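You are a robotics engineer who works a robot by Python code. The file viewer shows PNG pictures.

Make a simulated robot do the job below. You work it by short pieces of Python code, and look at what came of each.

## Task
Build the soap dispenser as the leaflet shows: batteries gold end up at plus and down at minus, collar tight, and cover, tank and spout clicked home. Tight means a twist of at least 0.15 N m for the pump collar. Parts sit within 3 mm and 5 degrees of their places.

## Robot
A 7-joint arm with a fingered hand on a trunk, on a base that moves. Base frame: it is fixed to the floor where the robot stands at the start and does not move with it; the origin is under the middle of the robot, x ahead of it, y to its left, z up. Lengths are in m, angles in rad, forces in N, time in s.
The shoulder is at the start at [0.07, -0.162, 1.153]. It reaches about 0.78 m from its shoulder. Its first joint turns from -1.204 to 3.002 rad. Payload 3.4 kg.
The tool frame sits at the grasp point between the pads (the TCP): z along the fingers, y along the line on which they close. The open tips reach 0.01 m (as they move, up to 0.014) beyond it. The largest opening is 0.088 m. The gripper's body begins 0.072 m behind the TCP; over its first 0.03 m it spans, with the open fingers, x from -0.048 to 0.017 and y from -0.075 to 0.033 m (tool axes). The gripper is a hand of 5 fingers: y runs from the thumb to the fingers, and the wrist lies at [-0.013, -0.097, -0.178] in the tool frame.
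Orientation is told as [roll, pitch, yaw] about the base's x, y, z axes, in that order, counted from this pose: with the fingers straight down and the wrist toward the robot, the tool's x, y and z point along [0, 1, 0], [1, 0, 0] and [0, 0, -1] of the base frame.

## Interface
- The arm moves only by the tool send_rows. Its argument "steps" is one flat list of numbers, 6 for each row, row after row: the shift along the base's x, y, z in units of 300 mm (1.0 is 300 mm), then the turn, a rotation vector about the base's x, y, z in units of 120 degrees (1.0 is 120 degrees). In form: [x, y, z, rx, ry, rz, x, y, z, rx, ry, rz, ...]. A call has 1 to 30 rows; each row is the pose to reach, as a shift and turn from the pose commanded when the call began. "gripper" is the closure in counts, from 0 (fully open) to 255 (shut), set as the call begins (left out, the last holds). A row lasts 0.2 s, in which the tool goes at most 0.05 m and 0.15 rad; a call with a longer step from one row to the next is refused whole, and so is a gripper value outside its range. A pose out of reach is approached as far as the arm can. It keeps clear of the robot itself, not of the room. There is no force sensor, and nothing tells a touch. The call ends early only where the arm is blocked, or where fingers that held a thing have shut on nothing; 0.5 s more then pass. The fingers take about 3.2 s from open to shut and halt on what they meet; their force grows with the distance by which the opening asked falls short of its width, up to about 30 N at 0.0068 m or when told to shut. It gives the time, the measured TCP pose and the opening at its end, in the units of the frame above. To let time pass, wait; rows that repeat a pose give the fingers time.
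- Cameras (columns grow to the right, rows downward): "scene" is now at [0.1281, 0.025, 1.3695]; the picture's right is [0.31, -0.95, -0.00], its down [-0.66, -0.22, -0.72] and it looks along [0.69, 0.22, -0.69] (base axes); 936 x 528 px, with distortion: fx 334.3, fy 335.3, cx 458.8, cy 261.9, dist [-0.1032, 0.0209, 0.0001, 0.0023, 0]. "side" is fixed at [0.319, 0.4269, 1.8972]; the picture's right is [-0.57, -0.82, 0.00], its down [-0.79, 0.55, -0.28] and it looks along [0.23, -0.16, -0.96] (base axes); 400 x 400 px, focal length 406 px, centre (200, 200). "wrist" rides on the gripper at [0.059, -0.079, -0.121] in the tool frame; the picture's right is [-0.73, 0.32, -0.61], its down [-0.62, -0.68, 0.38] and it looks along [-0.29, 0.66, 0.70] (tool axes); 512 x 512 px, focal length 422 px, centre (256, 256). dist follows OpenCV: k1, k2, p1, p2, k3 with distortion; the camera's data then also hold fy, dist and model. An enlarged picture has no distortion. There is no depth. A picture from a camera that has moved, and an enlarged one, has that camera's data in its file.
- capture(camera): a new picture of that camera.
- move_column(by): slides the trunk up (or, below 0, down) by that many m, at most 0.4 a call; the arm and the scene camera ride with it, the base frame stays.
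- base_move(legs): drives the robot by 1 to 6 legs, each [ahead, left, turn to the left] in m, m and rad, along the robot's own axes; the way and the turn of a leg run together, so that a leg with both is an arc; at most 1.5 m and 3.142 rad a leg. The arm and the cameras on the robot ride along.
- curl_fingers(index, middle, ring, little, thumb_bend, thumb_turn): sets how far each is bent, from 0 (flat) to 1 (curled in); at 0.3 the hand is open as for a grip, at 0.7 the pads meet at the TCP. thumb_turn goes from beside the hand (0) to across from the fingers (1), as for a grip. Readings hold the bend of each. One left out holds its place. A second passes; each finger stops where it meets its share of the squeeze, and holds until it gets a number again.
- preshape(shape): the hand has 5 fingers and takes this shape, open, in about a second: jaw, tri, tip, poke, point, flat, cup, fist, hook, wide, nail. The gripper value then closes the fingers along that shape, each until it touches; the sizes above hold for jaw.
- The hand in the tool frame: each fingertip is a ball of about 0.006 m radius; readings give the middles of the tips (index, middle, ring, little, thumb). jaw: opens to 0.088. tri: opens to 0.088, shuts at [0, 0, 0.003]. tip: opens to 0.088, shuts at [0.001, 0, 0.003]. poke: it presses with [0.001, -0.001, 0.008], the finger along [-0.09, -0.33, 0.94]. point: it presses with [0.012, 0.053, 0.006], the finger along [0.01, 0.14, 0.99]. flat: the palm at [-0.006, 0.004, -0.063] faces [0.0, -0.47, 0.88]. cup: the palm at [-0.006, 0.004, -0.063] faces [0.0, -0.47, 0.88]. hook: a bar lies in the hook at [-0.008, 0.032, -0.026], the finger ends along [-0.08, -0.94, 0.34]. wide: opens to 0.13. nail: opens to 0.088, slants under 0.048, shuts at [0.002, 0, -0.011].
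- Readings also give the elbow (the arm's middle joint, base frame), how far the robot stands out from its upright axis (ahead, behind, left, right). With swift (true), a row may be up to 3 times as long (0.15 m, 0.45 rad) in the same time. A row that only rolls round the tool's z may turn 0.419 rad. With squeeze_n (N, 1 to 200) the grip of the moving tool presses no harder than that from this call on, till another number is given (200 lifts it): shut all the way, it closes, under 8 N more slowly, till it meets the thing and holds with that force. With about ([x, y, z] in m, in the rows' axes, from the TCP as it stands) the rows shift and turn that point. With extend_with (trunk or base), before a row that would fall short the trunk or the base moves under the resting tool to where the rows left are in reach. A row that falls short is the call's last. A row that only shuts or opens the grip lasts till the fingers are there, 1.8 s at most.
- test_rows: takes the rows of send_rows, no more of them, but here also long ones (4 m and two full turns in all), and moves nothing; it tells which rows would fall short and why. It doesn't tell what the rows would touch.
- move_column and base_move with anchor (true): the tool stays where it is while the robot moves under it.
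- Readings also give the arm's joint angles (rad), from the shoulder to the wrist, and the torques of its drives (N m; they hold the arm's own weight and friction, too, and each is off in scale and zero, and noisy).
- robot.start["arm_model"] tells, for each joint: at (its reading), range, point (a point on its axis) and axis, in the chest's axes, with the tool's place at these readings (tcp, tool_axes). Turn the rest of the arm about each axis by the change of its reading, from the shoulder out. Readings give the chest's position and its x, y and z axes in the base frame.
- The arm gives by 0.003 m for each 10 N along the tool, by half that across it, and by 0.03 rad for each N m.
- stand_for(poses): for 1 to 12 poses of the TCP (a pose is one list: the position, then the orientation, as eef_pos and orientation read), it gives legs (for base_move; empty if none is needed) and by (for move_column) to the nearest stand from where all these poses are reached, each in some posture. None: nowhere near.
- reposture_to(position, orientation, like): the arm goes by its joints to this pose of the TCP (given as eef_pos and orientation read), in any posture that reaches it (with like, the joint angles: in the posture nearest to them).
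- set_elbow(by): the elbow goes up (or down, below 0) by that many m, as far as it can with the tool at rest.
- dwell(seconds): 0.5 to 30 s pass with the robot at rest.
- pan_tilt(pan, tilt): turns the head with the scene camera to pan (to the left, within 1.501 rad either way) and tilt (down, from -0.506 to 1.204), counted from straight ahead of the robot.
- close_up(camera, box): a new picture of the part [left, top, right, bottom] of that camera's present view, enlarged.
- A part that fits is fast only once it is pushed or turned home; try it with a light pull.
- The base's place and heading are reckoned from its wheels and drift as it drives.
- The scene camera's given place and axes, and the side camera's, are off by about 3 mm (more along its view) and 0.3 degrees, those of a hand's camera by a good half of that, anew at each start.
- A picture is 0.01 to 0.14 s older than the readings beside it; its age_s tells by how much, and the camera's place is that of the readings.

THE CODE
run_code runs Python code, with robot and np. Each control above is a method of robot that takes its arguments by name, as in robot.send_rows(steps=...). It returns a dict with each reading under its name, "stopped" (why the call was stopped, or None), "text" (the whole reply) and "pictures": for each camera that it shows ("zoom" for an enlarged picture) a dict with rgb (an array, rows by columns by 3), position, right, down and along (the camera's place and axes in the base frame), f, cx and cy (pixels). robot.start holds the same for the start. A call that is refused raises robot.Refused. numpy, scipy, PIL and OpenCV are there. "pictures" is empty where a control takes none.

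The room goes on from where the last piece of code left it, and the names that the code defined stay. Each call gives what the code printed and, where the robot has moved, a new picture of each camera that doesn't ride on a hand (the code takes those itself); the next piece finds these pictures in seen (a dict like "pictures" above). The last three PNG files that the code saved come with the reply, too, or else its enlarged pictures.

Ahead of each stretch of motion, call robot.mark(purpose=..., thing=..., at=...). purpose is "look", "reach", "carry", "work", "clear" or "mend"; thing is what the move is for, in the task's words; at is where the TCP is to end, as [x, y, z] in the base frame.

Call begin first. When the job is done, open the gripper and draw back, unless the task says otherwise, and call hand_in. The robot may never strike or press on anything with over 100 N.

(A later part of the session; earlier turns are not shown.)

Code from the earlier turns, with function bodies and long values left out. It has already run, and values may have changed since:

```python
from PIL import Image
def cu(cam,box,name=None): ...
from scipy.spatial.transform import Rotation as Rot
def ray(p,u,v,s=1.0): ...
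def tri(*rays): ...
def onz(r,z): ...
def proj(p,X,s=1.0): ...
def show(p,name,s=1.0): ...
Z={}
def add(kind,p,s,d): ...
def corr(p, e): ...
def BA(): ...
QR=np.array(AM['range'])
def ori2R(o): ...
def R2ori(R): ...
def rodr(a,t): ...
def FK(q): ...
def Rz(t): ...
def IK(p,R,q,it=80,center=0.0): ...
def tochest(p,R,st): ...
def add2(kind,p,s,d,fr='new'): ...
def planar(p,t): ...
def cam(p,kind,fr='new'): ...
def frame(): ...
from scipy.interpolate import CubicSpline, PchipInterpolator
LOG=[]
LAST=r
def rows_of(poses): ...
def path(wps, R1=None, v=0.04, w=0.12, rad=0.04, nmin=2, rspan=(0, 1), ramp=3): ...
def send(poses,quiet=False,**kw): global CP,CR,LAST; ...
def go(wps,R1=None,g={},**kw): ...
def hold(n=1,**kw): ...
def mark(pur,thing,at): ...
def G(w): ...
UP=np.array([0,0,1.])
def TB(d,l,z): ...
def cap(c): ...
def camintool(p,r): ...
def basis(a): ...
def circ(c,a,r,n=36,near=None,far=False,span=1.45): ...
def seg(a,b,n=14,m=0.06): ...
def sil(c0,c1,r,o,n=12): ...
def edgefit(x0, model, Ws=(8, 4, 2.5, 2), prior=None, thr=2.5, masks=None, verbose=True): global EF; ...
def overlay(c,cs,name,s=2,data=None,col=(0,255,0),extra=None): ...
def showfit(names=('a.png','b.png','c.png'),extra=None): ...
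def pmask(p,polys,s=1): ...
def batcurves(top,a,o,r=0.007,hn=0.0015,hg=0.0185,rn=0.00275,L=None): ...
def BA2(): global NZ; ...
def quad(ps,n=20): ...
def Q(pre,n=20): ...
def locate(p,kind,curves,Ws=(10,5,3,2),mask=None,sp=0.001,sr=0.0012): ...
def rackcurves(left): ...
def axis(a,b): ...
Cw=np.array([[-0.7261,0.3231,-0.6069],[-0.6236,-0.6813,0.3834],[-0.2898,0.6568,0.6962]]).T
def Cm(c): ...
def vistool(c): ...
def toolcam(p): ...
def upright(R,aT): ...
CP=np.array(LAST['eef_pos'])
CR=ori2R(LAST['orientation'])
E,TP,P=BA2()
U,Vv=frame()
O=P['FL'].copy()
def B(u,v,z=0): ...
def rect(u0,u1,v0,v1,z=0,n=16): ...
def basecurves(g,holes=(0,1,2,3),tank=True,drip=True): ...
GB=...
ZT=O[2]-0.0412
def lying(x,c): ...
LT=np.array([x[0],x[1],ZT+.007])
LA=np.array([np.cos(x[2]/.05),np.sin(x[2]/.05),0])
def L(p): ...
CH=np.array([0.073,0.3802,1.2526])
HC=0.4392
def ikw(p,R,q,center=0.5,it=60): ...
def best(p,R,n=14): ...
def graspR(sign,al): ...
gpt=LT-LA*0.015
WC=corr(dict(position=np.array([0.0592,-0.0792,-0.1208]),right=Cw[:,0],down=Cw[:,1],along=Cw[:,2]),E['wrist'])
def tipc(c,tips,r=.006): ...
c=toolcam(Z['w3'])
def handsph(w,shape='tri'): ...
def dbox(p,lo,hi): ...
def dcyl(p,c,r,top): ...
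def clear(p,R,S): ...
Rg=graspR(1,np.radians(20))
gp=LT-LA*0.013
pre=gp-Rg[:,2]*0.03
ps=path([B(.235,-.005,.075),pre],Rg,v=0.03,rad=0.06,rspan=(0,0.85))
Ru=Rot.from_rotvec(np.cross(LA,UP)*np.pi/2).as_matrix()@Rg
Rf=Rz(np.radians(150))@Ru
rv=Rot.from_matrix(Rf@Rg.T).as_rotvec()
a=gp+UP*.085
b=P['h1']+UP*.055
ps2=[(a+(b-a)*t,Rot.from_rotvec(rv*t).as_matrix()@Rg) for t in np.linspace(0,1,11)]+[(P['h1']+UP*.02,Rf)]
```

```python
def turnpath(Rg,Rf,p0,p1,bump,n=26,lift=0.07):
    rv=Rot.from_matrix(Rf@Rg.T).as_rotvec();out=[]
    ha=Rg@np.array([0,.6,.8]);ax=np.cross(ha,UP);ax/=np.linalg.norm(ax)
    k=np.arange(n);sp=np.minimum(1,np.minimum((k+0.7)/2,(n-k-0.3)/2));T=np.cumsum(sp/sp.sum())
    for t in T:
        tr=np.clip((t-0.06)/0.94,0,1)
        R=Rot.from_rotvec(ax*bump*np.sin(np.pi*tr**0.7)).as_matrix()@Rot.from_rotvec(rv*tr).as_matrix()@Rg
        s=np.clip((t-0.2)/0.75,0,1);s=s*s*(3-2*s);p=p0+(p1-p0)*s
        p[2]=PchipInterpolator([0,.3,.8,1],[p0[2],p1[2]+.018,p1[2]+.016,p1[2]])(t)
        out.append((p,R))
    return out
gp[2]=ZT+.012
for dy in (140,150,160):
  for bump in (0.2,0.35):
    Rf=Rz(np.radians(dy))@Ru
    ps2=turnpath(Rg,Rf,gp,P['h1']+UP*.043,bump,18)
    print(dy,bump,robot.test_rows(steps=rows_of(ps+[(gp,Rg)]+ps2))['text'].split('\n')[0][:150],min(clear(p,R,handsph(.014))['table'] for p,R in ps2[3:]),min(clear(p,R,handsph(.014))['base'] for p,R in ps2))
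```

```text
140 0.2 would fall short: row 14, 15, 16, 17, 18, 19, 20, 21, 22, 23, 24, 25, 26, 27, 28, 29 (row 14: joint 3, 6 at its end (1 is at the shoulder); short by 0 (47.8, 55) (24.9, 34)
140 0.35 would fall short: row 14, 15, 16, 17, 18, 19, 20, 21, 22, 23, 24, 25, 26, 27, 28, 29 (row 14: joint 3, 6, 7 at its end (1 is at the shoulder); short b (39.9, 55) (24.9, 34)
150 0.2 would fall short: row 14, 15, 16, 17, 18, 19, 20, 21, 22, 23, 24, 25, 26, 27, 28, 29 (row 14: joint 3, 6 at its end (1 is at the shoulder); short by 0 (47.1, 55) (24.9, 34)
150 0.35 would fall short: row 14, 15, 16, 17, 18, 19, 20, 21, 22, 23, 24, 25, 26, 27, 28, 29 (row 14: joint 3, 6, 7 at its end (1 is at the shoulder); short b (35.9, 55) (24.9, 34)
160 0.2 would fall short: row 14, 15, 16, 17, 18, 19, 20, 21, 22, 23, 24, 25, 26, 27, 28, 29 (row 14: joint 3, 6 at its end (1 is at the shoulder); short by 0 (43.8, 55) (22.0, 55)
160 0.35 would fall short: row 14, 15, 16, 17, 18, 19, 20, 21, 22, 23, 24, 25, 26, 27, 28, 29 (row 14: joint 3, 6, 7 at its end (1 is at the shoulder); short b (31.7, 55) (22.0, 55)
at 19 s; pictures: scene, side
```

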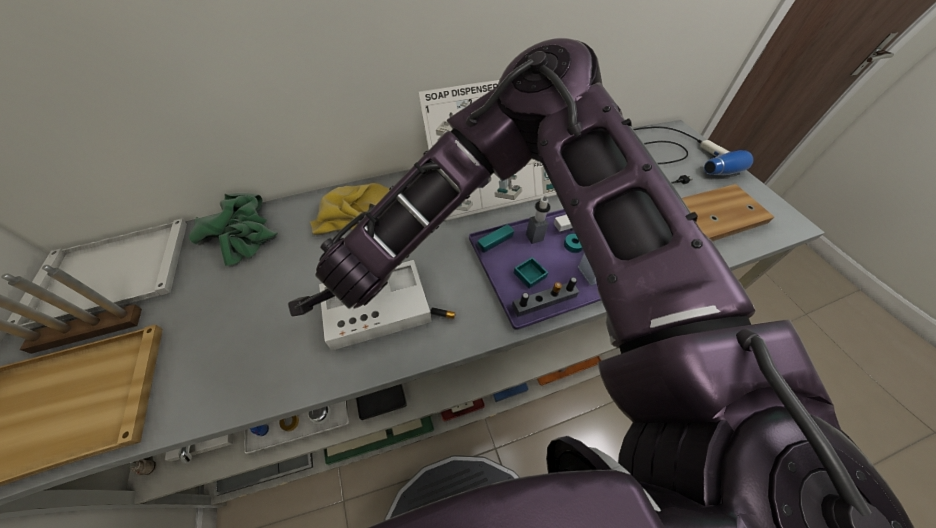

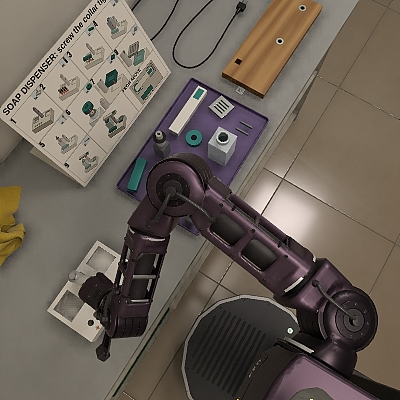

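```python
def FKw(q):
    p,R,pts,_=FK(q);return Rz(HC)@p+CH,Rz(HC)@R,pts@Rz(HC).T+CH
def jpath(qa,qb,Ra,Rb_,p0,p1,n=26):
    k=np.arange(n);sp=np.minimum(1,np.minimum((k+0.7)/2,(n-k-0.3)/2));T=np.cumsum(sp/sp.sum());out=[]
    ea=Rot.from_matrix(Ra@FKw(qa)[1].T).as_rotvec();eb_=Rot.from_matrix(Rb_@FKw(qb)[1].T).as_rotvec()
    for t in T:
        tr=np.clip((t-0.05)/0.95,0,1)
        R=Rot.from_rotvec(ea*(1-tr)+eb_*tr).as_matrix()@FKw(qa+(qb-qa)*tr)[1];R=Rot.from_matrix(R).as_matrix()
        s=np.clip((t-0.2)/0.75,0,1);s=s*s*(3-2*s);p=p0+(p1-p0)*s
        p[2]=PchipInterpolator([0,.3,.8,1],[p0[2],p1[2]+.010,p1[2]+.012,p1[2]])(t)
        out.append((p,R))
    return out
qa,e,m=ikw(gp,Rg,[1.2,.7,-2.1,2.1,.2,-1.4,2.6]);print(qa,e,m)
for dy in (150,160,170):
    Rf=Rz(np.radians(dy))@Ru
    qb,e,m=ikw(P['h1']+UP*.043,Rf,[.9,.6,-1.6,1.8,-.2,-.2,-.3],center=0);print(qb,e,m,FKw(qb)[2][3])
    ps2=jpath(qa,qb,Rg,Rf,gp,P['h1']+UP*.043,17)+[(P['h1']+UP*.02,Rf)]
    print(dy,robot.test_rows(steps=rows_of(ps+[(gp,Rg)]+ps2))['text'].split('\n')[0][:150],min(clear(p,R,handsph(.014))['table'] for p,R in ps2[3:]),min(clear(p,R,handsph(.014))['base'] for p,R in ps2),min(clear(p,R,handsph(.014))['post'] for p,R in ps2))
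```

```text
[ 1.2422  0.7147 -2.1167  2.1093  0.1838 -1.3648  2.5952] 2.4174506003633383e-16 0.0488700304284424
[ 0.8403  0.5804 -1.5362  1.845  -0.1811 -0.2097 -0.2535] 9.36459650373699e-06 0.6682932889981972 [0.4522 0.2193 1.0706]
150 every row is in reach (24.8, 55) (7.3, 0) (40.9, 29)
[ 0.9698  0.5913 -1.6492  1.7532 -0.1226  0.0339 -0.2572] 5.392344626890999e-05 0.7600471779472944 [0.4703 0.2244 1.0968]
160 every row is in reach (24.8, 55) (7.3, 0) (38.9, 29)
[ 1.0823  0.5677 -1.7542  1.6337 -0.0977  0.2855 -0.2506] 2.4179460370877355e-05 0.8114498120578553 [0.4836 0.2375 1.1187]
170 every row is in reach (24.8, 55) (-14.5, 55) (37.2, 29)
at 19 s; pictures: scene, side
```

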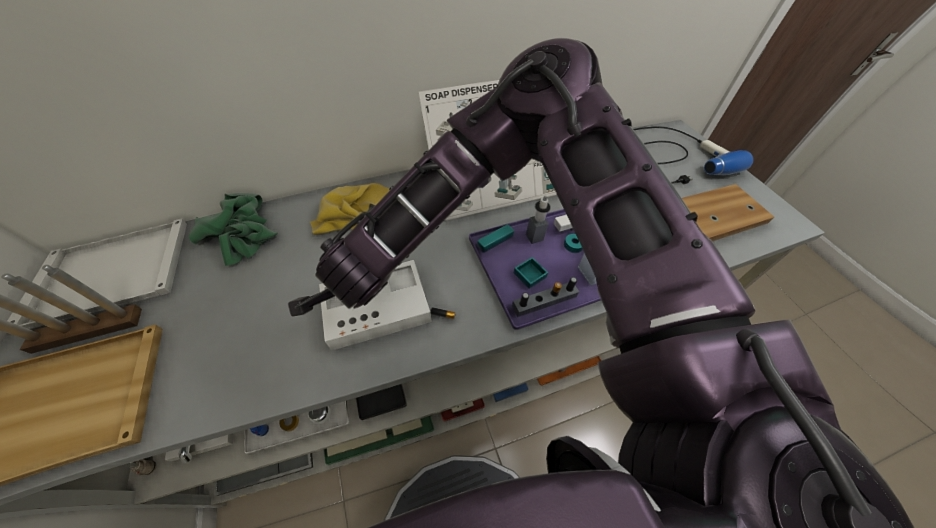

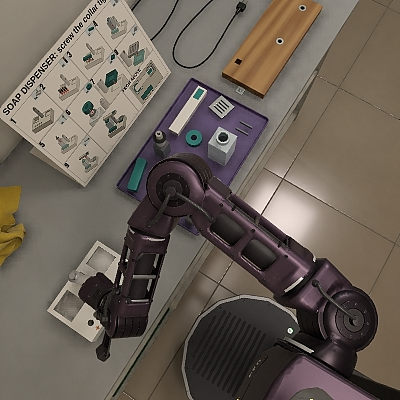

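```python
mark('mend','fallen battery',gp)
r=send(ps,gripper=G(0.028));print(r['fingertips'],r['joint angles'])
w=cap('wrist');Z['e0']=w
HANDM=[[(350,740),(430,540),(480,470),(560,390),(740,320),(850,330),(1024,390),(1024,1024),(930,1024),(800,820),(600,930),(380,880)]]
cw=locate(w,'wrist',basecurves(GB),Ws=(5,3,2),mask=pmask(w,HANDM,2));tp,tR=vistool(cw);print('vis-cmd',(tp-CP)*1000,Rot.from_matrix(tR@CR.T).as_rotvec())
xl=[LT[0],LT[1],np.arctan2(LA[1],LA[0])*.05]
overlay(cw,basecurves(GB)+lying(xl,cw),'a.png')
s=cu('scene',[330,220,570,390]);c=cam(s,'scene');S=handsph(.028)
overlay(c,[circ(tp+tR@k[:3],tp+tR@k[:3]-c['position'],k[3]) for k in S[[0,9,34,51,54,55,58]]],'b.png',1.5)
```

```text
t 21.2 cmd [0.5095 0.4502 0.8887] err mm [-1.  -3.1  0.8] rot [0.005 0.    0.   ] w 0.027 tq [9.26, 0.94, 2.86, 1.7, -0.59, -0.22, 0.03]
[[0.0068, 0.0206, 0.0034], [-0.0071, 0.0199, 0.0039], [-0.0216, -0.0053, -0.0477], [-0.0317, -0.0063, -0.0527], [0.0, -0.0208, 0.0024]] [1.363, 0.756, -2.196, 2.222, 0.218, -1.388, 2.63]
edgefit n [79] med 0.06 sd [0.24 0.23 0.42 1.13 1.11 1.05]
 loc wrist [-0.2  1.5 -0.  -0.5  0.2  0.2]
vis-cmd [-0.5254 -4.657  -0.1624] [ 0.0035  0.0006 -0.0001]
at 21 s; pictures: scene, side, a.png, b.png
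```

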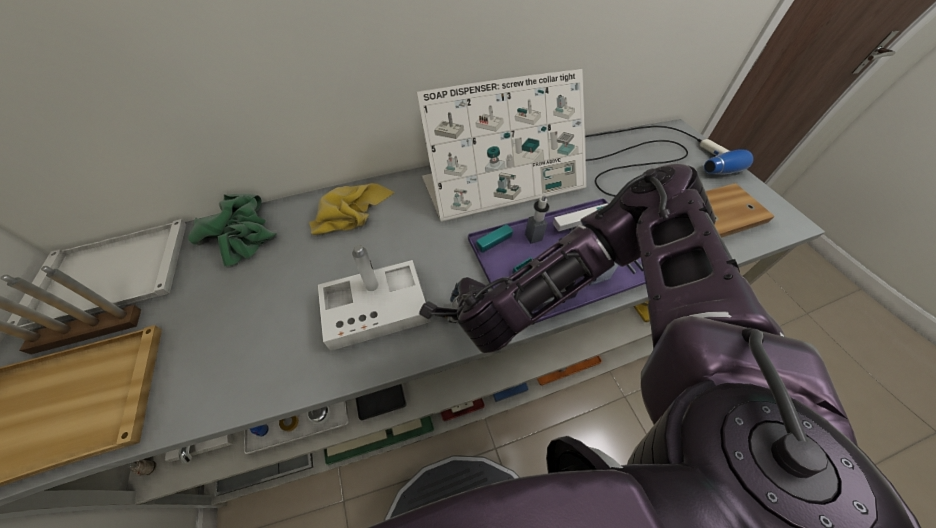

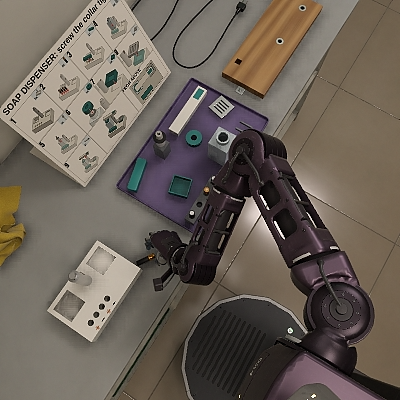

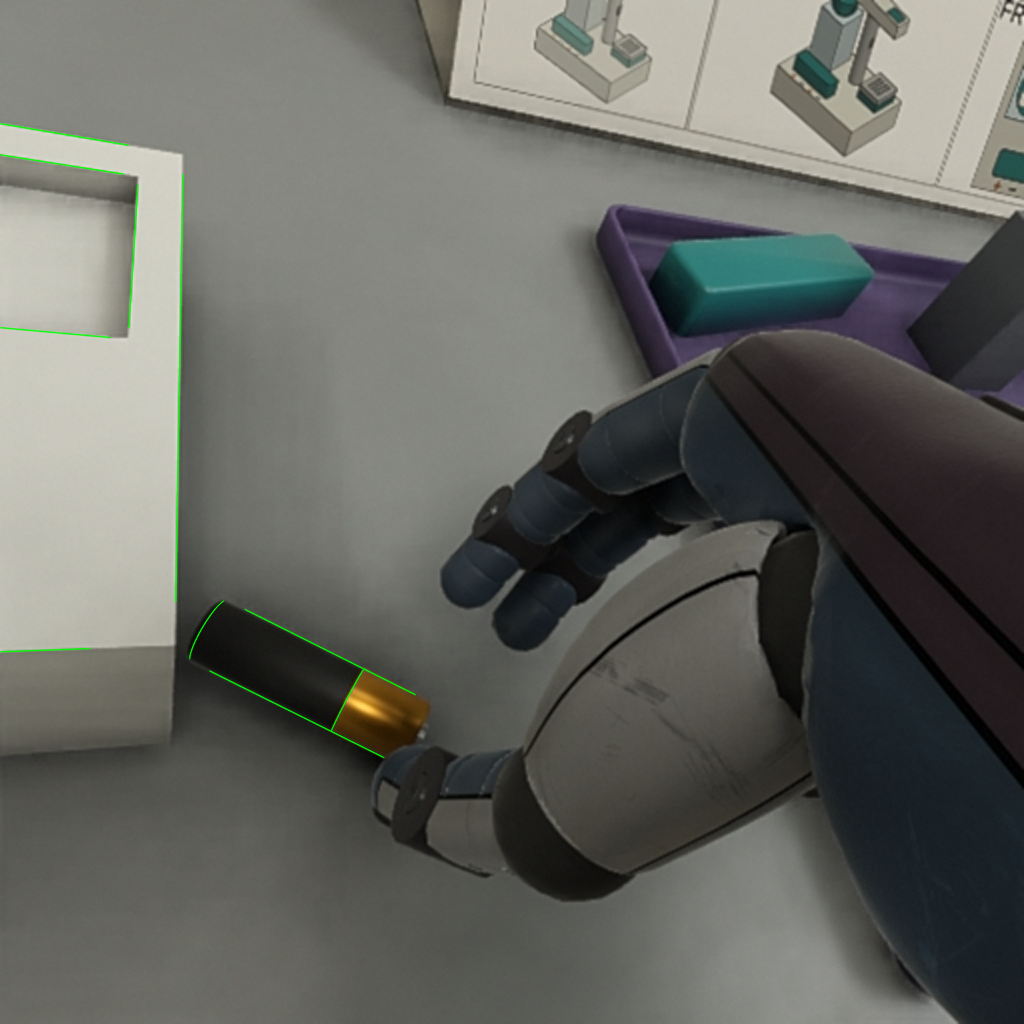

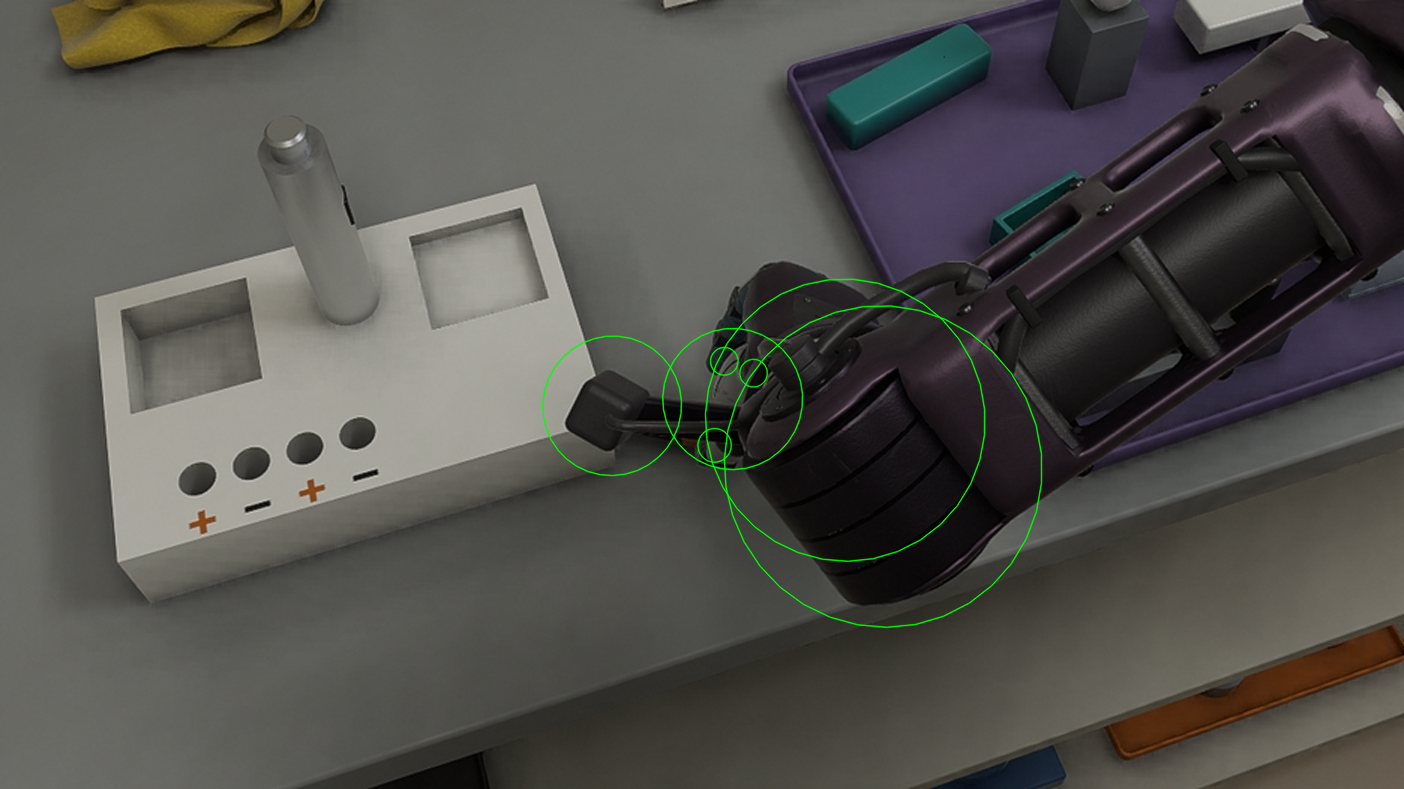

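```python
def sync(c,rot=True):
    global CP,CR
    tp,tR=vistool(c);print('sync mm',((tp-CP)*1000).round(1),Rot.from_matrix(tR@CR.T).as_rotvec().round(4))
    CP=tp.copy()
    if rot: CR=Rot.from_matrix(tR).as_matrix()
sync(cw)
gp=LT-LA*0.0125;gp[2]=ZT+0.0115
go([gp],Rg,v=0.012)
w=cap('wrist');cw=locate(w,'wrist',basecurves(GB)+lying(xl,cam(w,'wrist'))[:2],Ws=(5,3,2),mask=pmask(w,HANDM,2));tp,tR=vistool(cw);print('vis-cmd',(tp-CP)*1000, tR.T@(LT-tp))
Z['e1']=cu('wrist',[130,240,330,440]);show(Z['e1'],'a.png',2)
assert np.abs(tp-CP).max()<0.0015
r=hold(4,gripper=G(0.010),squeeze_n=6);print(r['fingertips'],r['bend'])
Z['e2']=cu('wrist',[130,240,330,440]);show(Z['e2'],'b.png',2)
```

```text
sync mm [-0.5 -4.7 -0.2] [ 0.0035  0.0006 -0.0001]
t 22.3 cmd [0.511  0.4598 0.8611] err mm [1.6 1.6 1.8] rot [0.003 0.001 0.   ] w 0.0273 tq [8.44, 0.07, 3.36, 1.61, -0.29, -0.05, -0.05]
edgefit n [102] med 0.13 sd [0.18 0.18 0.31 1.13 1.1  0.97]
 loc wrist [ 0.2 -0.   0.2 -0.1  0.2  0.3]
vis-cmd [ 1.0266 -0.1515  0.557 ] [-0.0135 -0.001   0.0004]
t 24.9 cmd [0.511  0.4598 0.8611] err mm [0.6 0.7 1.4] rot [0.001 0.001 0.001] w 0.0117 tq [8.51, 1.16, 2.14, 1.34, 0.04, -0.29, -0.11]
[[0.0083, 0.0099, 0.003], [-0.0062, 0.012, 0.003], [-0.0206, -0.0036, -0.0545], [-0.0302, -0.0051, -0.0583], [0.0, -0.0111, 0.0015]] [0.67, 0.65, 1.0, 1.0, 0.65, 1.0]
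at 25 s; pictures: scene, side, a.png, b.png
```

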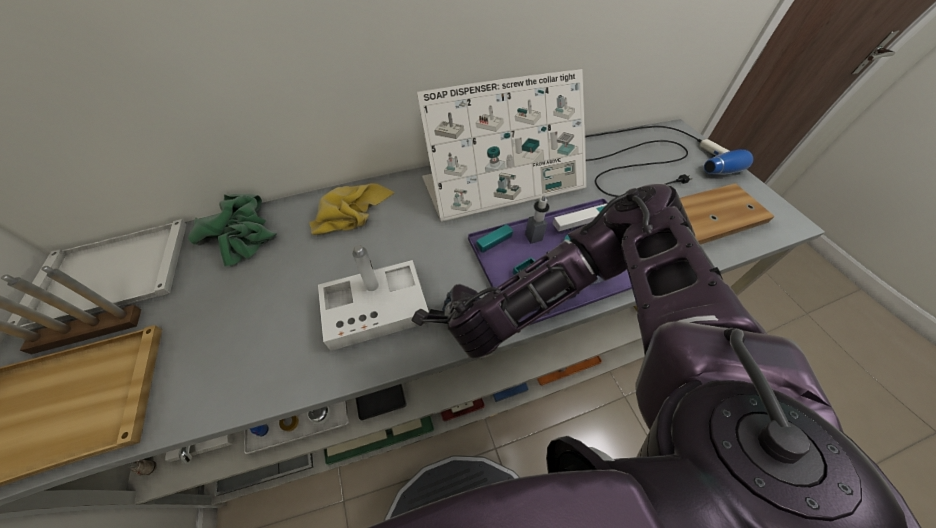

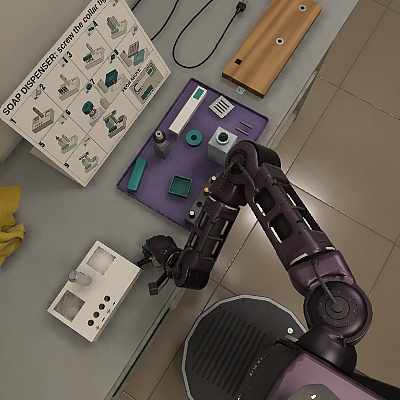

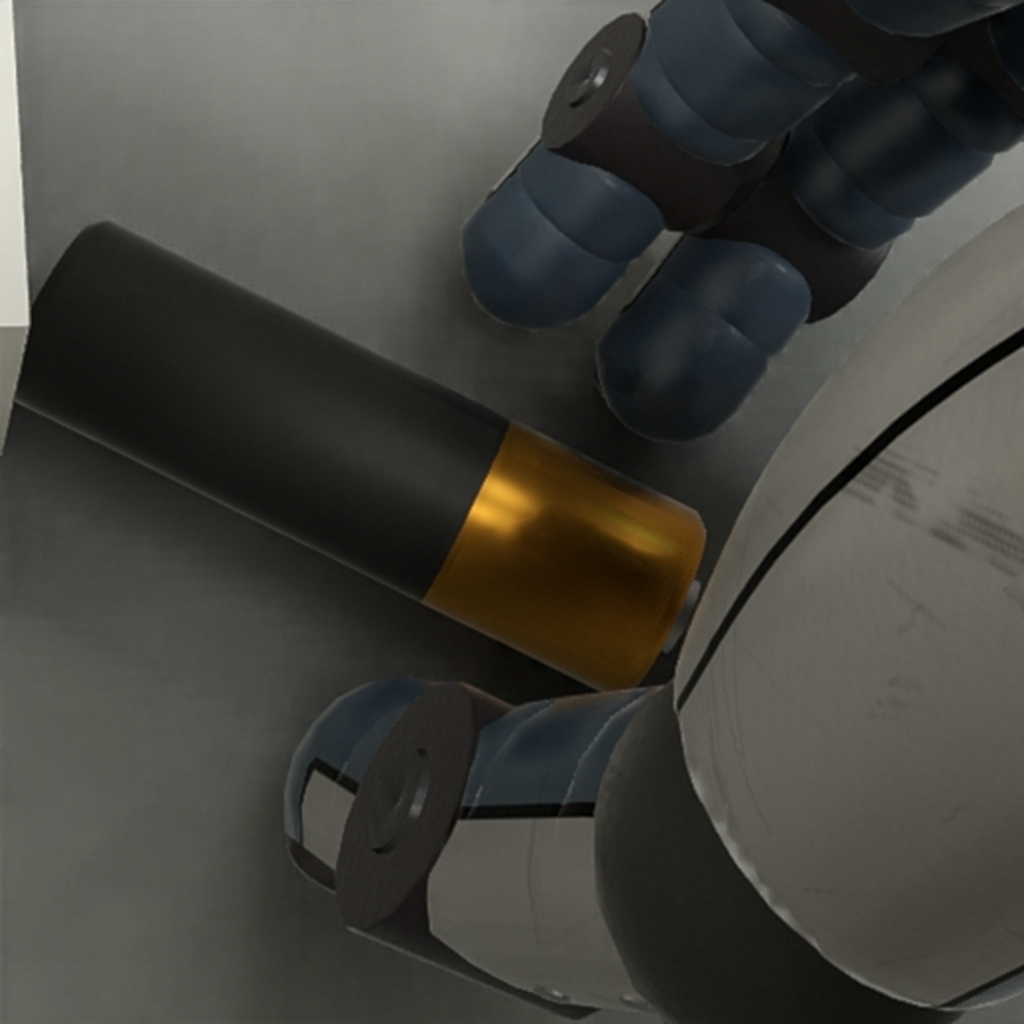

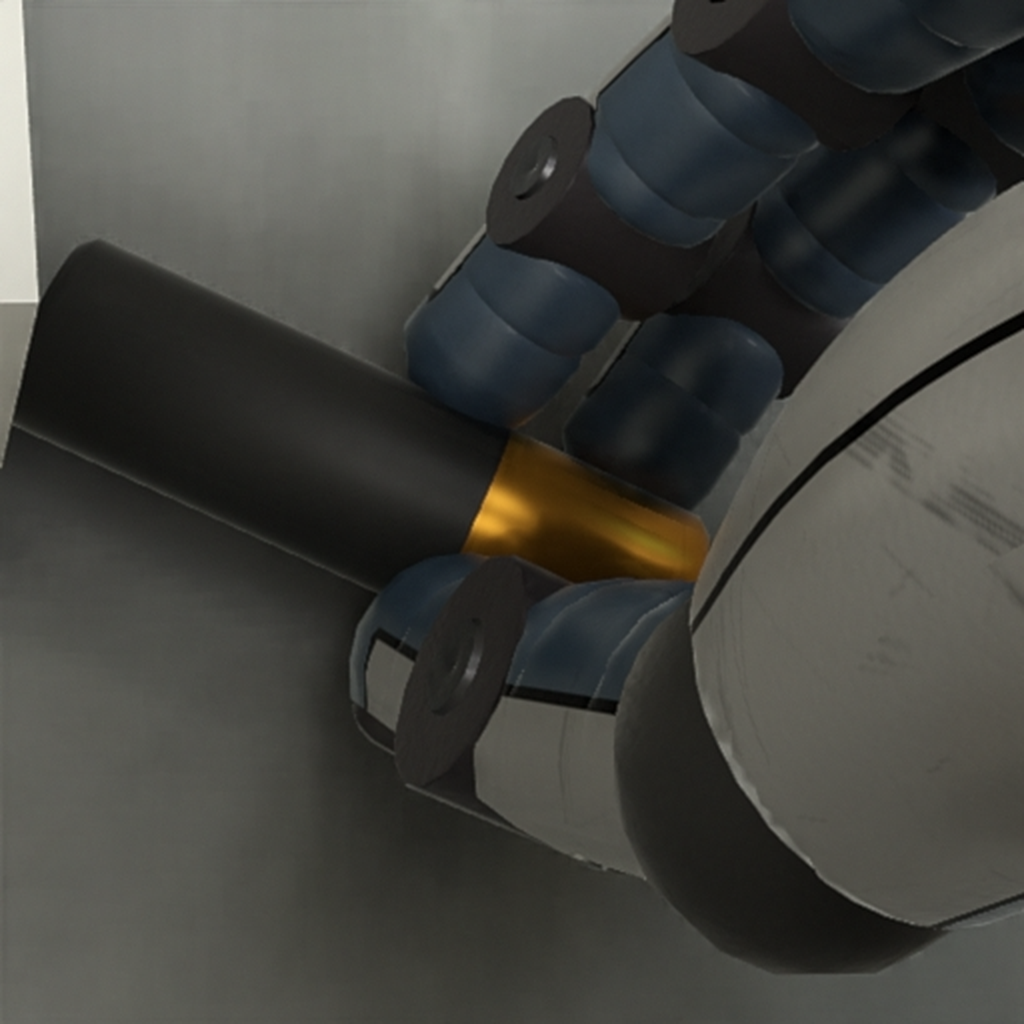

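```python
r=go([CP+UP*0.014+LA*0.003],v=0.005);print(r['fingertips'],r['bend'])
Z['e3']=cu('wrist',[130,240,330,440]);show(Z['e3'],'a.png',2)
import time;time.sleep(1.5)
rr=robot.close_up(camera='wrist',box=[130,240,330,440]);print(rr['text'][:100]);Z['e4']=rr['pictures']['zoom']
d=np.abs(Z['e4']['rgb'].astype(int)-Z['e3']['rgb']);Image.fromarray(np.clip(d*6,0,255).astype(np.uint8)).save('b.png')
```

```text
t 26.6 cmd [0.5106 0.4569 0.8751] err mm [0.  0.3 0.1] rot [-0.003  0.    -0.001] w 0.0095 tq [9.6, 0.9, 3.13, 1.63, -0.55, -0.21, -0.01]
[[0.0067, 0.0069, 0.0019], [-0.008, 0.0103, 0.001], [-0.0206, -0.0036, -0.0545], [-0.0302, -0.0051, -0.0583], [0.0001, -0.0082, 0.0015]] [0.7, 0.67, 1.0, 1.0, 0.66, 1.0]
2.56 times; it has an f, cx and cy of its own
at 27 s; pictures: scene, side, a.png, b.png
```

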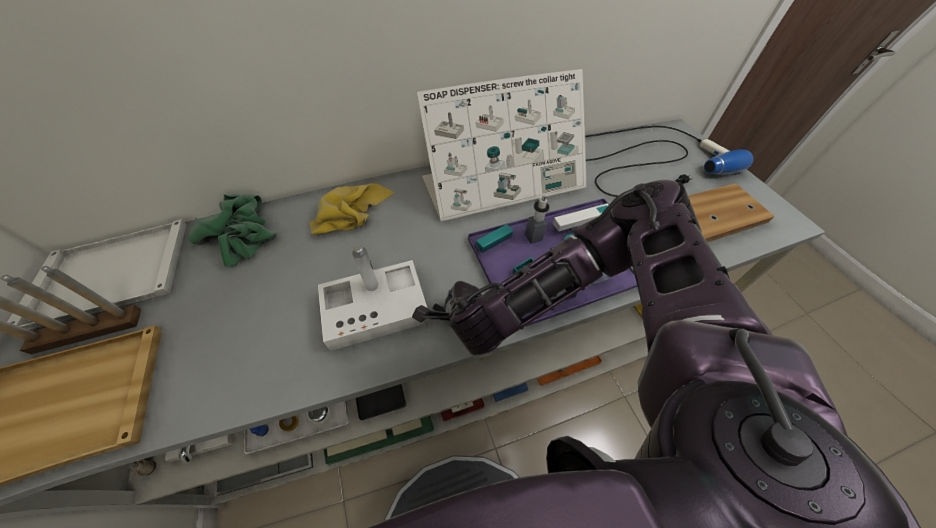

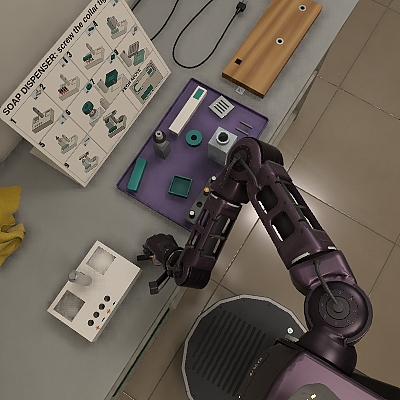

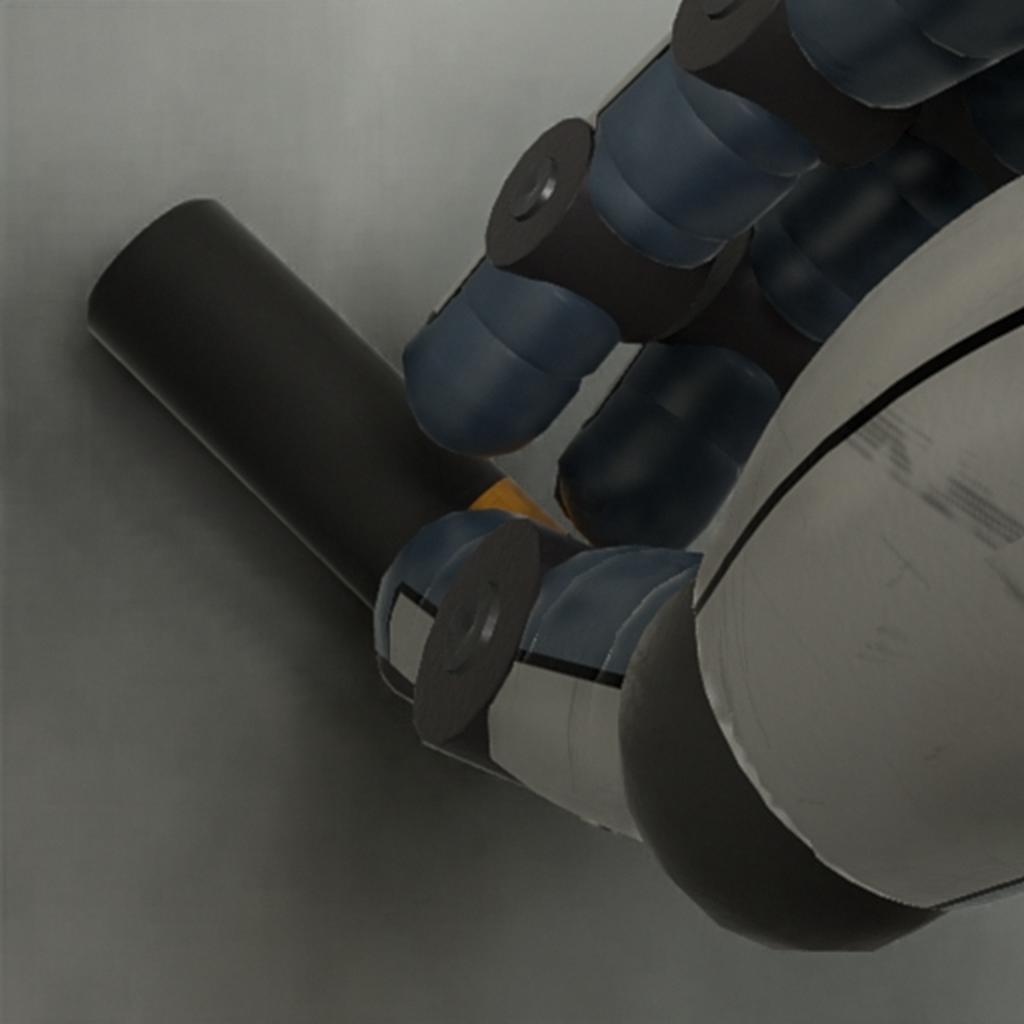

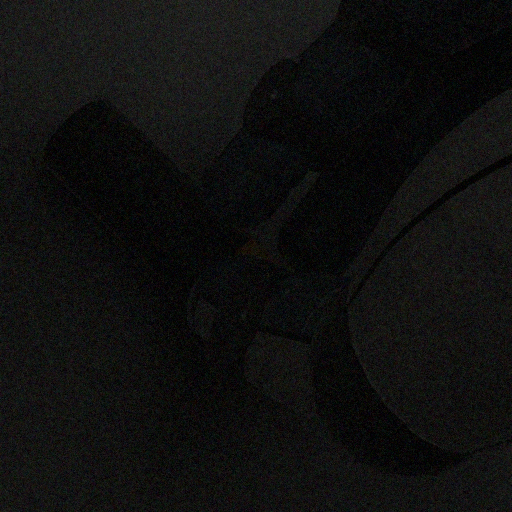

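```python
w=cap('wrist');cw=locate(w,'wrist',basecurves(GB),Ws=(5,3,2),mask=pmask(w,HANDM,2));tp,tR=vistool(cw);print('vis-cmd',(tp-CP)*1000)
def like(p,c):
    q=dict(p);q.update({k:c[k] for k in('position','right','down','along')});return q
c=like(Z['e4'],cw)
Z['e5']=cu('side',[115,228,182,295]);show(Z['e5'],'b.png',2.5)
a=onz(ray(c,148,258,2),ZT+.007);b=onz(ray(c,440,540,2),ZT+.007);print(L(a),L(b),np.linalg.norm(a-b))
d=(b-a)/np.linalg.norm(b-a);t=a+d*.05
def free(x,c):
    ax=np.array([np.cos(x[3]/.05)*np.cos(x[4]/.05),np.sin(x[3]/.05)*np.cos(x[4]/.05),np.sin(x[4]/.05)]);top=x[:3]
    return [circ(top-ax*.0177,ax,.007,near=c['position'],span=1.3),circ(top-ax*.0500,ax,.0068,near=c['position'],span=1.2)]+sil(top-ax*.003,top-ax*.048,.007,c['position'],30)
mk=pmask(c,[[(400,340),(500,240),(800,300),(800,900),(370,700),(385,570),(440,515),(520,508),(570,530),(550,480),(530,440),(480,462),(420,430)]],2)
x=edgefit([*t,np.arctan2(d[1],d[0])*.05,0],lambda x:[(c,free(x,c))],masks=[mk]);showfit();print(L(x[:3]),x[2]-ZT,x[3:]/.05)
```

```text
edgefit n [88] med 0.01 sd [0.2  0.19 0.33 1.13 1.1  1.02]
 loc wrist [ 0.3  0.4  0.  -0.1  0.1  0.1]
vis-cmd [-0.0739 -0.1666 -1.7759]
[219.4243  28.4223 -34.2   ] [239.5471   3.3269 -34.2   ] 0.032166817739911084
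edgefit n [67] med 0.22 sd [0.54 0.13 1.   0.5  0.88]
[250.3049 -11.6927 -32.8617] 0.00833829411378817 [-2.069   0.0111]
at 27 s; pictures: b.png, a.png
```

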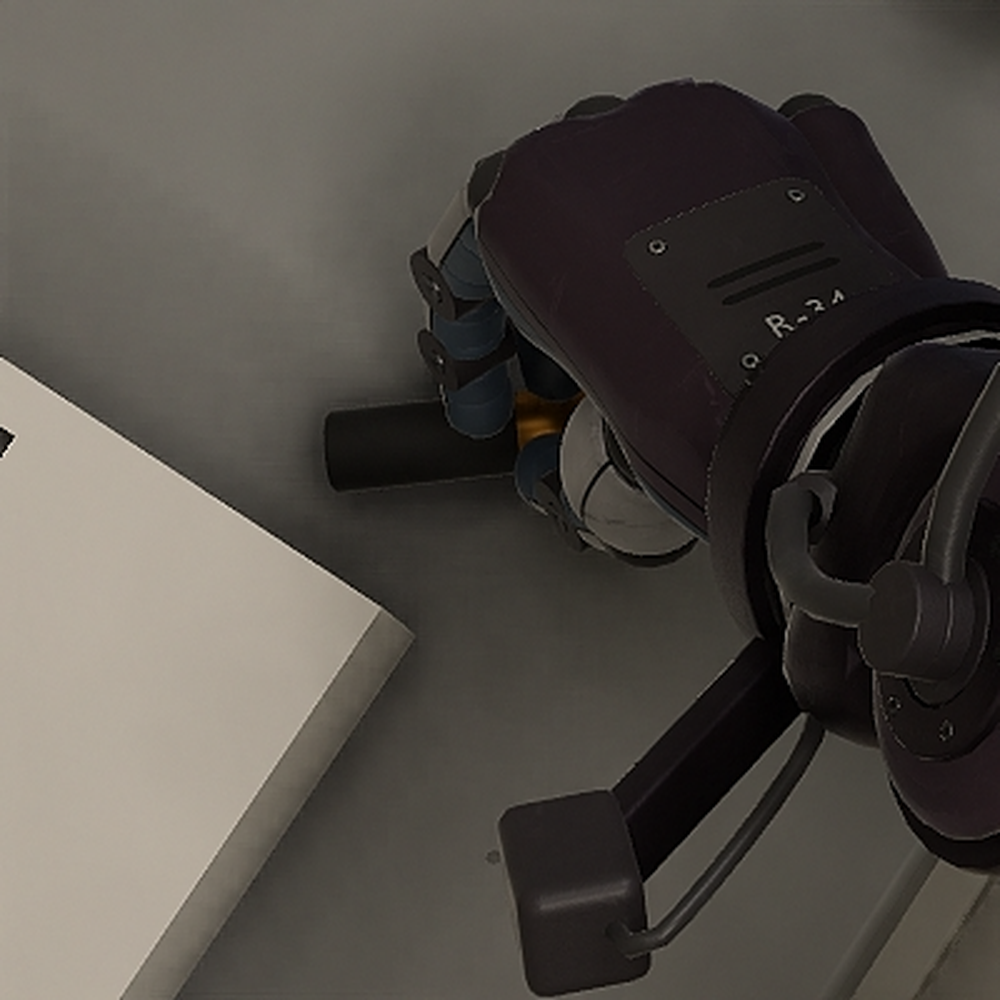

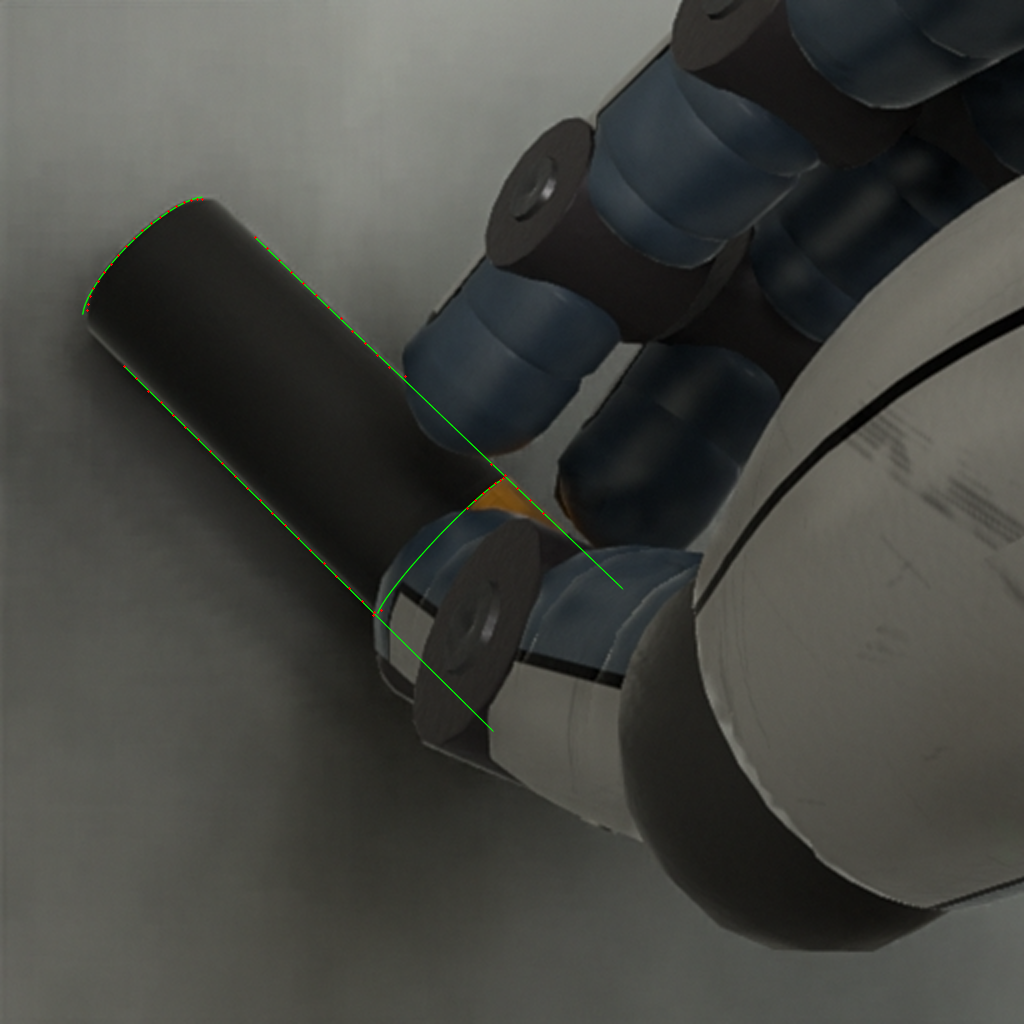

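```python
cs5=cam(Z['e5'],'side')
mk5=pmask(cs5,[[(440,300),(700,300),(700,560),(515,500),(512,440),(445,440)]],2.5)
x=edgefit([x[0],x[1],x[3]],lambda x:[(c,free(np.array([x[0],x[1],ZT+.007,x[2],0]),c)),(cs5,free(np.array([x[0],x[1],ZT+.007,x[2],0]),cs5))],masks=[mk,mk5],Ws=(5,3,2));xl=x
LT=np.array([x[0],x[1],ZT+.007]);LA=np.array([np.cos(x[2]/.05),np.sin(x[2]/.05),0]);print(L(LT),np.degrees(np.arctan2(LA@Vv,LA@U)))
sync(cw)
gp=LT-LA*.013
for sign in (1,-1):
  for al in (0,25):
    Rg=graspR(sign,np.radians(al));print(sign,al,[(float(a),b) for a,b in best(gp,Rg,12)])
Rg=graspR(-1,np.radians(25));Ru=Rot.from_rotvec(np.cross(LA,UP)*np.pi/2).as_matrix()@Rg
for dy in (-180,-160,-140,-120,-100):
    Rf=Rz(np.radians(dy))@Ru
    print('   ',dy,'z az',np.degrees(np.arctan2(-Rf[:,2]@U,Rf[:,2]@Vv)).round(),[(float(a),b) for a,b in best(P['h1']+UP*0.035,Rf,10)],clear(P['h1']+UP*0.025+Rf[:,2]*.011,Rf,handsph(.014)))
```

```text
edgefit n [67, 51] med 0.38 sd [0.11 0.07 0.18]
[250.5748 -11.0141 -34.2   ] -51.55750928401545
sync mm [-0.1 -0.2 -1.8] [-0.0033 -0.0011 -0.0012]
1 0 [(0.08, (1.6, 0.2, -2.5, 1.9, -2.2, 1.3, -0.3)), (0.04, (1.6, 0.3, -2.4, 1.9, 1.0, -1.4, 2.9))]
1 25 [(0.17, (-0.2, -0.2, -0.1, 2.1, -0.5, -1.2, 1.1))]
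-1 0 [(0.42, (1.4, 0.6, -2.1, 1.4, -0.8, 1.0, 1.3)), (0.41, (1.4, 0.6, -2.0, 1.4, -0.9, 1.0, 1.3)), (0.23, (1.1, 0.7, -1.7, 1.4, 2.0, -1.2, -1.7))]
-1 25 [(0.67, (1.1, 0.9, -1.7, 1.6, -1.0, 0.7, 1.1)), (0.58, (1.3, 0.9, -2.0, 1.6, -0.8, 0.6, 0.9)), (0.02, (1.6, -0.3, 2.5, 1.6, 1.7, 1.4, -0.6))]
    -180 z az 38.0 [(0.33, (0.0, -0.1, -0.8, 1.8, 2.1, 1.1, -0.8)), (0.32, (0.0, -0.1, -0.8, 1.8, -1.0, -1.0, 2.3)), (0.3, (-0.0, -0.1, -0.8, 1.8, -1.0, -1.0, 2.3))] {'table': (36.8, 29), 'base': (-3.5, 29), 'post': (52.2, 4)}
    -160 z az 58.0 [(0.49, (0.2, 0.2, -1.0, 1.9, -0.6, -0.9, 2.3)), (0.47, (0.0, 0.1, -0.7, 1.9, -0.5, -0.8, 1.9)), (0.42, (0.3, 0.3, -1.1, 1.9, -0.6, -1.0, 2.4))] {'table': (36.8, 29), 'base': (-4.4, 29), 'post': (44.6, 13)}
    -140 z az 78.0 [(0.65, (0.5, 0.5, -1.2, 1.9, -0.3, -0.6, 2.3)), (0.58, (0.6, 0.5, -1.3, 1.9, -0.3, -0.7, 2.4)), (0.49, (0.0, 0.1, -0.5, 1.9, 0.3, -0.6, 1.1))] {'table': (36.8, 29), 'base': (-4.4, 29), 'post': (35.4, 16)}
    -120 z az 98.0 [(0.69, (0.8, 0.6, -1.5, 1.7, -0.1, -0.2, 2.3)), (0.67, (0.3, 0.4, -0.8, 1.7, -2.2, 0.5, -2.3)), (0.62, (0.8, 0.6, -1.5, 1.7, -0.1, -0.2, 2.4))] {'table': (36.8, 29), 'base': (-4.4, 29), 'post': (11.3, 47)}
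    -100 z az 118.0 [(0.66, (1.1, 0.5, -1.8, 1.4, 0.0, 0.3, 2.3)), (0.46, (1.3, 0.4, -2.1, 1.4, -2.3, -0.4, -1.4)), (0.02, (0.5, 0.3, -0.7, 1.4, -1.6, 0.8, -3.0))] {'table': (36.8, 29), 'base': (-4.4, 29), 'post': (-7.4, 47)}
at 27 s; pictures: none, as the robot has not moved
```

```python
def jpath(qa,qb,Ra,Rb_,posfn,w=0.135,t0=0.05,t1=1.0,n=None):
    ea=Rot.from_matrix(Ra@FKw(qa)[1].T).as_rotvec();eb_=Rot.from_matrix(Rb_@FKw(qb)[1].T).as_rotvec()
    m=n or 6
    while True:
        k=np.arange(m);sp=np.minimum(1,np.minimum((k+0.7)/2.5,(m-k-0.3)/2.5));T=np.cumsum(sp/sp.sum());out=[]
        for t in T:
            tr=np.clip((t-t0)/(t1-t0),0,1)
            R=Rot.from_matrix(Rot.from_rotvec(ea*(1-tr)+eb_*tr).as_matrix()@FKw(qa+(qb-qa)*tr)[1]).as_matrix()
            out.append((posfn(min(t,1)),R))
        al=[(posfn(0),Ra)]+out
        if n or (max(np.linalg.norm(Rot.from_matrix(a[1]@b[1].T).as_rotvec()) for a,b in zip(al[:-1],al[1:]))<=w and max(np.linalg.norm(a[0]-b[0]) for a,b in zip(al[:-1],al[1:]))<=.046):return out
        m+=1
Rg=graspR(-1,np.radians(30))
pin_=LT-LA*.012;pre=pin_+UP*0.045+Rg[:,2]*.011
qa=np.array(LAST['joint angles']);qb,e,m=ikw(pre,Rg,[1.1,.9,-1.7,1.6,-1.0,.7,1.1],center=0);print(qa,qb,e,m)
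pf=PchipInterpolator([0,.25,1],[CP,CP+UP*.022,pre])
ps=jpath(qa,qb,CR,Rg,pf);print(len(ps))
print(robot.test_rows(steps=rows_of(ps))['text'].split('\n')[0][:200],[min(clear(p,R,handsph(.014))[k] for p,R in ps) for k in ('table','base','post')])
Ru=Rot.from_rotvec(np.cross(LA,UP)*np.pi/2).as_matrix()@Rg;Rf=Rz(np.radians(-145))@Ru
pe=P['h1']+UP*.043+Rf[:,2]*.011;g0=pin_+Rg[:,2]*.011
qc,e,m=ikw(pe,Rf,[.5,.5,-1.2,1.9,-.3,-.6,2.3],center=0);print(qc,e,m,FKw(qc)[2][3])
ps2=jpath(qb,qc,Rg,Rf,PchipInterpolator([0,.3,.8,1],[g0,g0+UP*.085-U*.02,pe+UP*.012+U*.02,pe]),n=12)
print(robot.test_rows(steps=rows_of(ps[1::2]+[(g0,Rg)]+ps2))['text'].split('\n')[0][:200],[min(clear(p,R,handsph(.014))[k] for p,R in ps2[2:]) for k in ('table','base','post')])
```

```text
[ 1.271  0.731 -2.114  2.155  0.206 -1.391  2.583] [ 1.1442  0.9542 -1.6895  1.719  -1.036   0.7189  1.0555] 2.0066057706366507e-05 0.6948629345423213
27
would fall short: row 21, 22, 23, 24, 25, 26, 27 (row 21: joint 3, 7 at its end (1 is at the shoulder); short by 0.002 m and 0.07 rad; another posture of the arm reaches the last pose; with extend_wit [(13.5, 9), (16.4, 9), (126.4, 29)]
[ 0.5186  0.4222 -1.2175  1.8965 -0.2756 -0.8604  2.2635] 6.827908266094859e-05 0.5533449545918953 [0.3875 0.2368 1.0032]
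would fall short: row 11, 12, 13, 14, 15, 16, 17, 18 (row 11: joint 3, 7 at its end (1 is at the shoulder); short by 0.002 m and 0.192 rad; another posture of the arm reaches the last pose; with exten [(54.9, 34), (17.3, 29), (27.6, 25)]
at 27 s; pictures: scene, side
```

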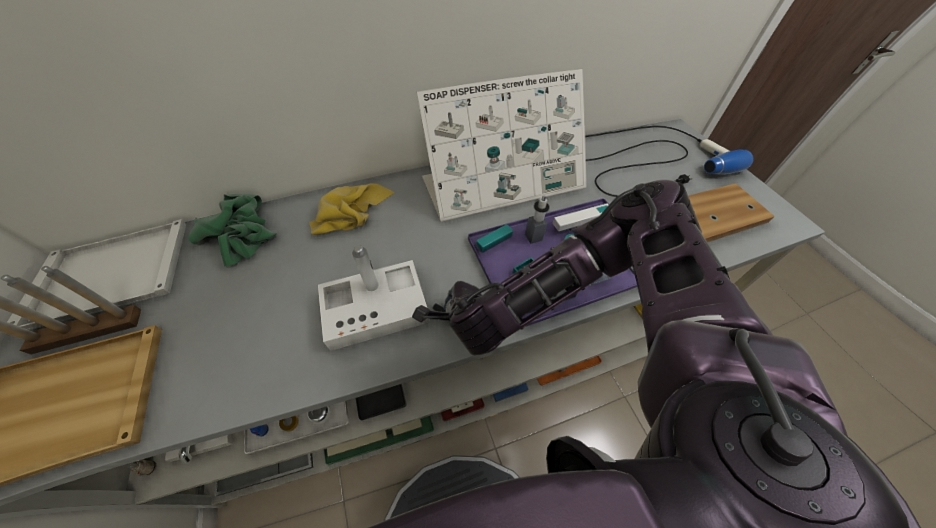

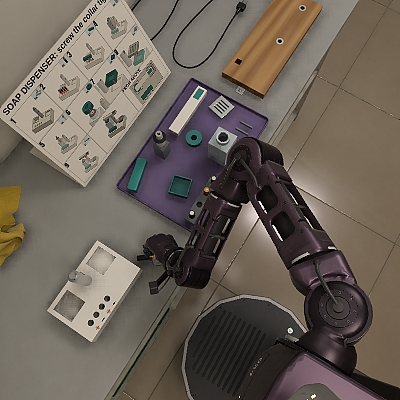

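```python
qb,e,m=ikw(pre,Rg,[1.1,.9,-1.7,1.6,2.1,-.7,-2.1],center=0);print(qb,e,m)
ps=jpath(qa,qb,CR,Rg,pf);print(len(ps))
print(robot.test_rows(steps=rows_of(ps))['text'].split('\n')[0][:200],[min(clear(p,R,handsph(.014))[k] for p,R in ps) for k in ('table','base','post')])
pf2=PchipInterpolator([0,.3,.8,1],[g0,g0+UP*.085-U*.02,pe+UP*.012+U*.02,pe])
ps2=jpath(qb,qc,Rg,Rf,pf2,n=14);print(len(jpath(qb,qc,Rg,Rf,pf2)))
print(robot.test_rows(steps=rows_of(ps[1::2]+[(g0,Rg)]+ps2))['text'].split('\n')[0][:200],[min(clear(p,R,handsph(.014))[k] for p,R in ps2[2:]) for k in ('table','base','post')])
print([L(p+R@np.array([-.013,-.097,-.178])).round() for p,R in ps[::3]+ps2[::2]])
```

```text
[ 1.1423  0.9539 -1.6863  1.7181  2.1044 -0.7205 -2.0855] 1.5199969455019752e-05 0.6932072750274746
35
Traceback (most recent call last):
  File "code36", line 4, in <module>
    print(robot.test_rows(steps=rows_of(ps))['text'].split('\n')[0][:200],[min(clear(p,R,handsph(.014))[k] for p,R in ps) for k in ('table','base','post')])
          ~~~~~~~~~~~~~~~^^^^^^^^^^^^^^^^^^^
Refused: steps must be a list of 6 to 180 entries
at 27 s; pictures: none, as the robot has not moved
```

```python
def spath(Ra,rv,posfn,w=0.14,t0=0.05,t1=1.0,n=None,Rfn=None):
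    m=n or 4
    while True:
        k=np.arange(m);sp=np.minimum(1,np.minimum((k+0.7)/2.5,(m-k-0.3)/2.5));T=np.cumsum(sp/sp.sum())
        f=Rfn or (lambda s:Rot.from_rotvec(rv*s).as_matrix()@Ra)
        out=[(posfn(min(t,1)),f(np.clip((t-t0)/(t1-t0),0,1))) for t in T]
        al=[(posfn(0),Ra)]+out
        if n or (max(np.linalg.norm(Rot.from_matrix(a[1]@b[1].T).as_rotvec()) for a,b in zip(al[:-1],al[1:]))<=w and max(np.linalg.norm(a[0]-b[0]) for a,b in zip(al[:-1],al[1:]))<=.046):return out
        m+=1
def tst(ps,S=None):
    S=handsph(.014) if S is None else S;k=int(np.ceil(len(ps)/30))
    print(len(ps),robot.test_rows(steps=rows_of(ps[::-1][::k][::-1]))['text'].split('\n')[0][:200],[min(clear(p,R,S)[k] for p,R in ps) for k in ('table','base','post')])
rv=Rot.from_matrix(Rg@CR.T).as_rotvec();print(rv)
ps=spath(CR,rv,pf);tst(ps)
rv2=Rot.from_matrix(Rf@Rg.T).as_rotvec();print(rv2)
ps2=spath(Rg,rv2,pf2);tst(ps+[(g0,Rg)]*2+ps2)
def trace(ps,q):
    for i,(p,R) in enumerate(ps):
        q,e,m=ikw(p,R,q,center=0)
        if i%3==0 or i==len(ps)-1:print(q.round(2),round(e,3))
    return q
trace(ps+[(g0,Rg)]+ps2,qa)
ps3=jpath(qb,qc,Rg,Rf,pf2);print(len(ps3));tst(ps+[(g0,Rg)]*2+ps3)
```

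```text
[-0.3887 -1.1445  2.5656]
24 every row is in reach [(13.7, 9), (16.4, 9), (125.0, 4)]
[ 0.3679  1.9285 -1.8725]
Traceback (most recent call last):
  File "code37", line 17, in <module>
    ps2=spath(Rg,rv2,pf2);tst(ps+[(g0,Rg)]*2+ps2)
                     ^^^
NameError: name 'pf2' is not defined
at 27 s; pictures: scene, side
```

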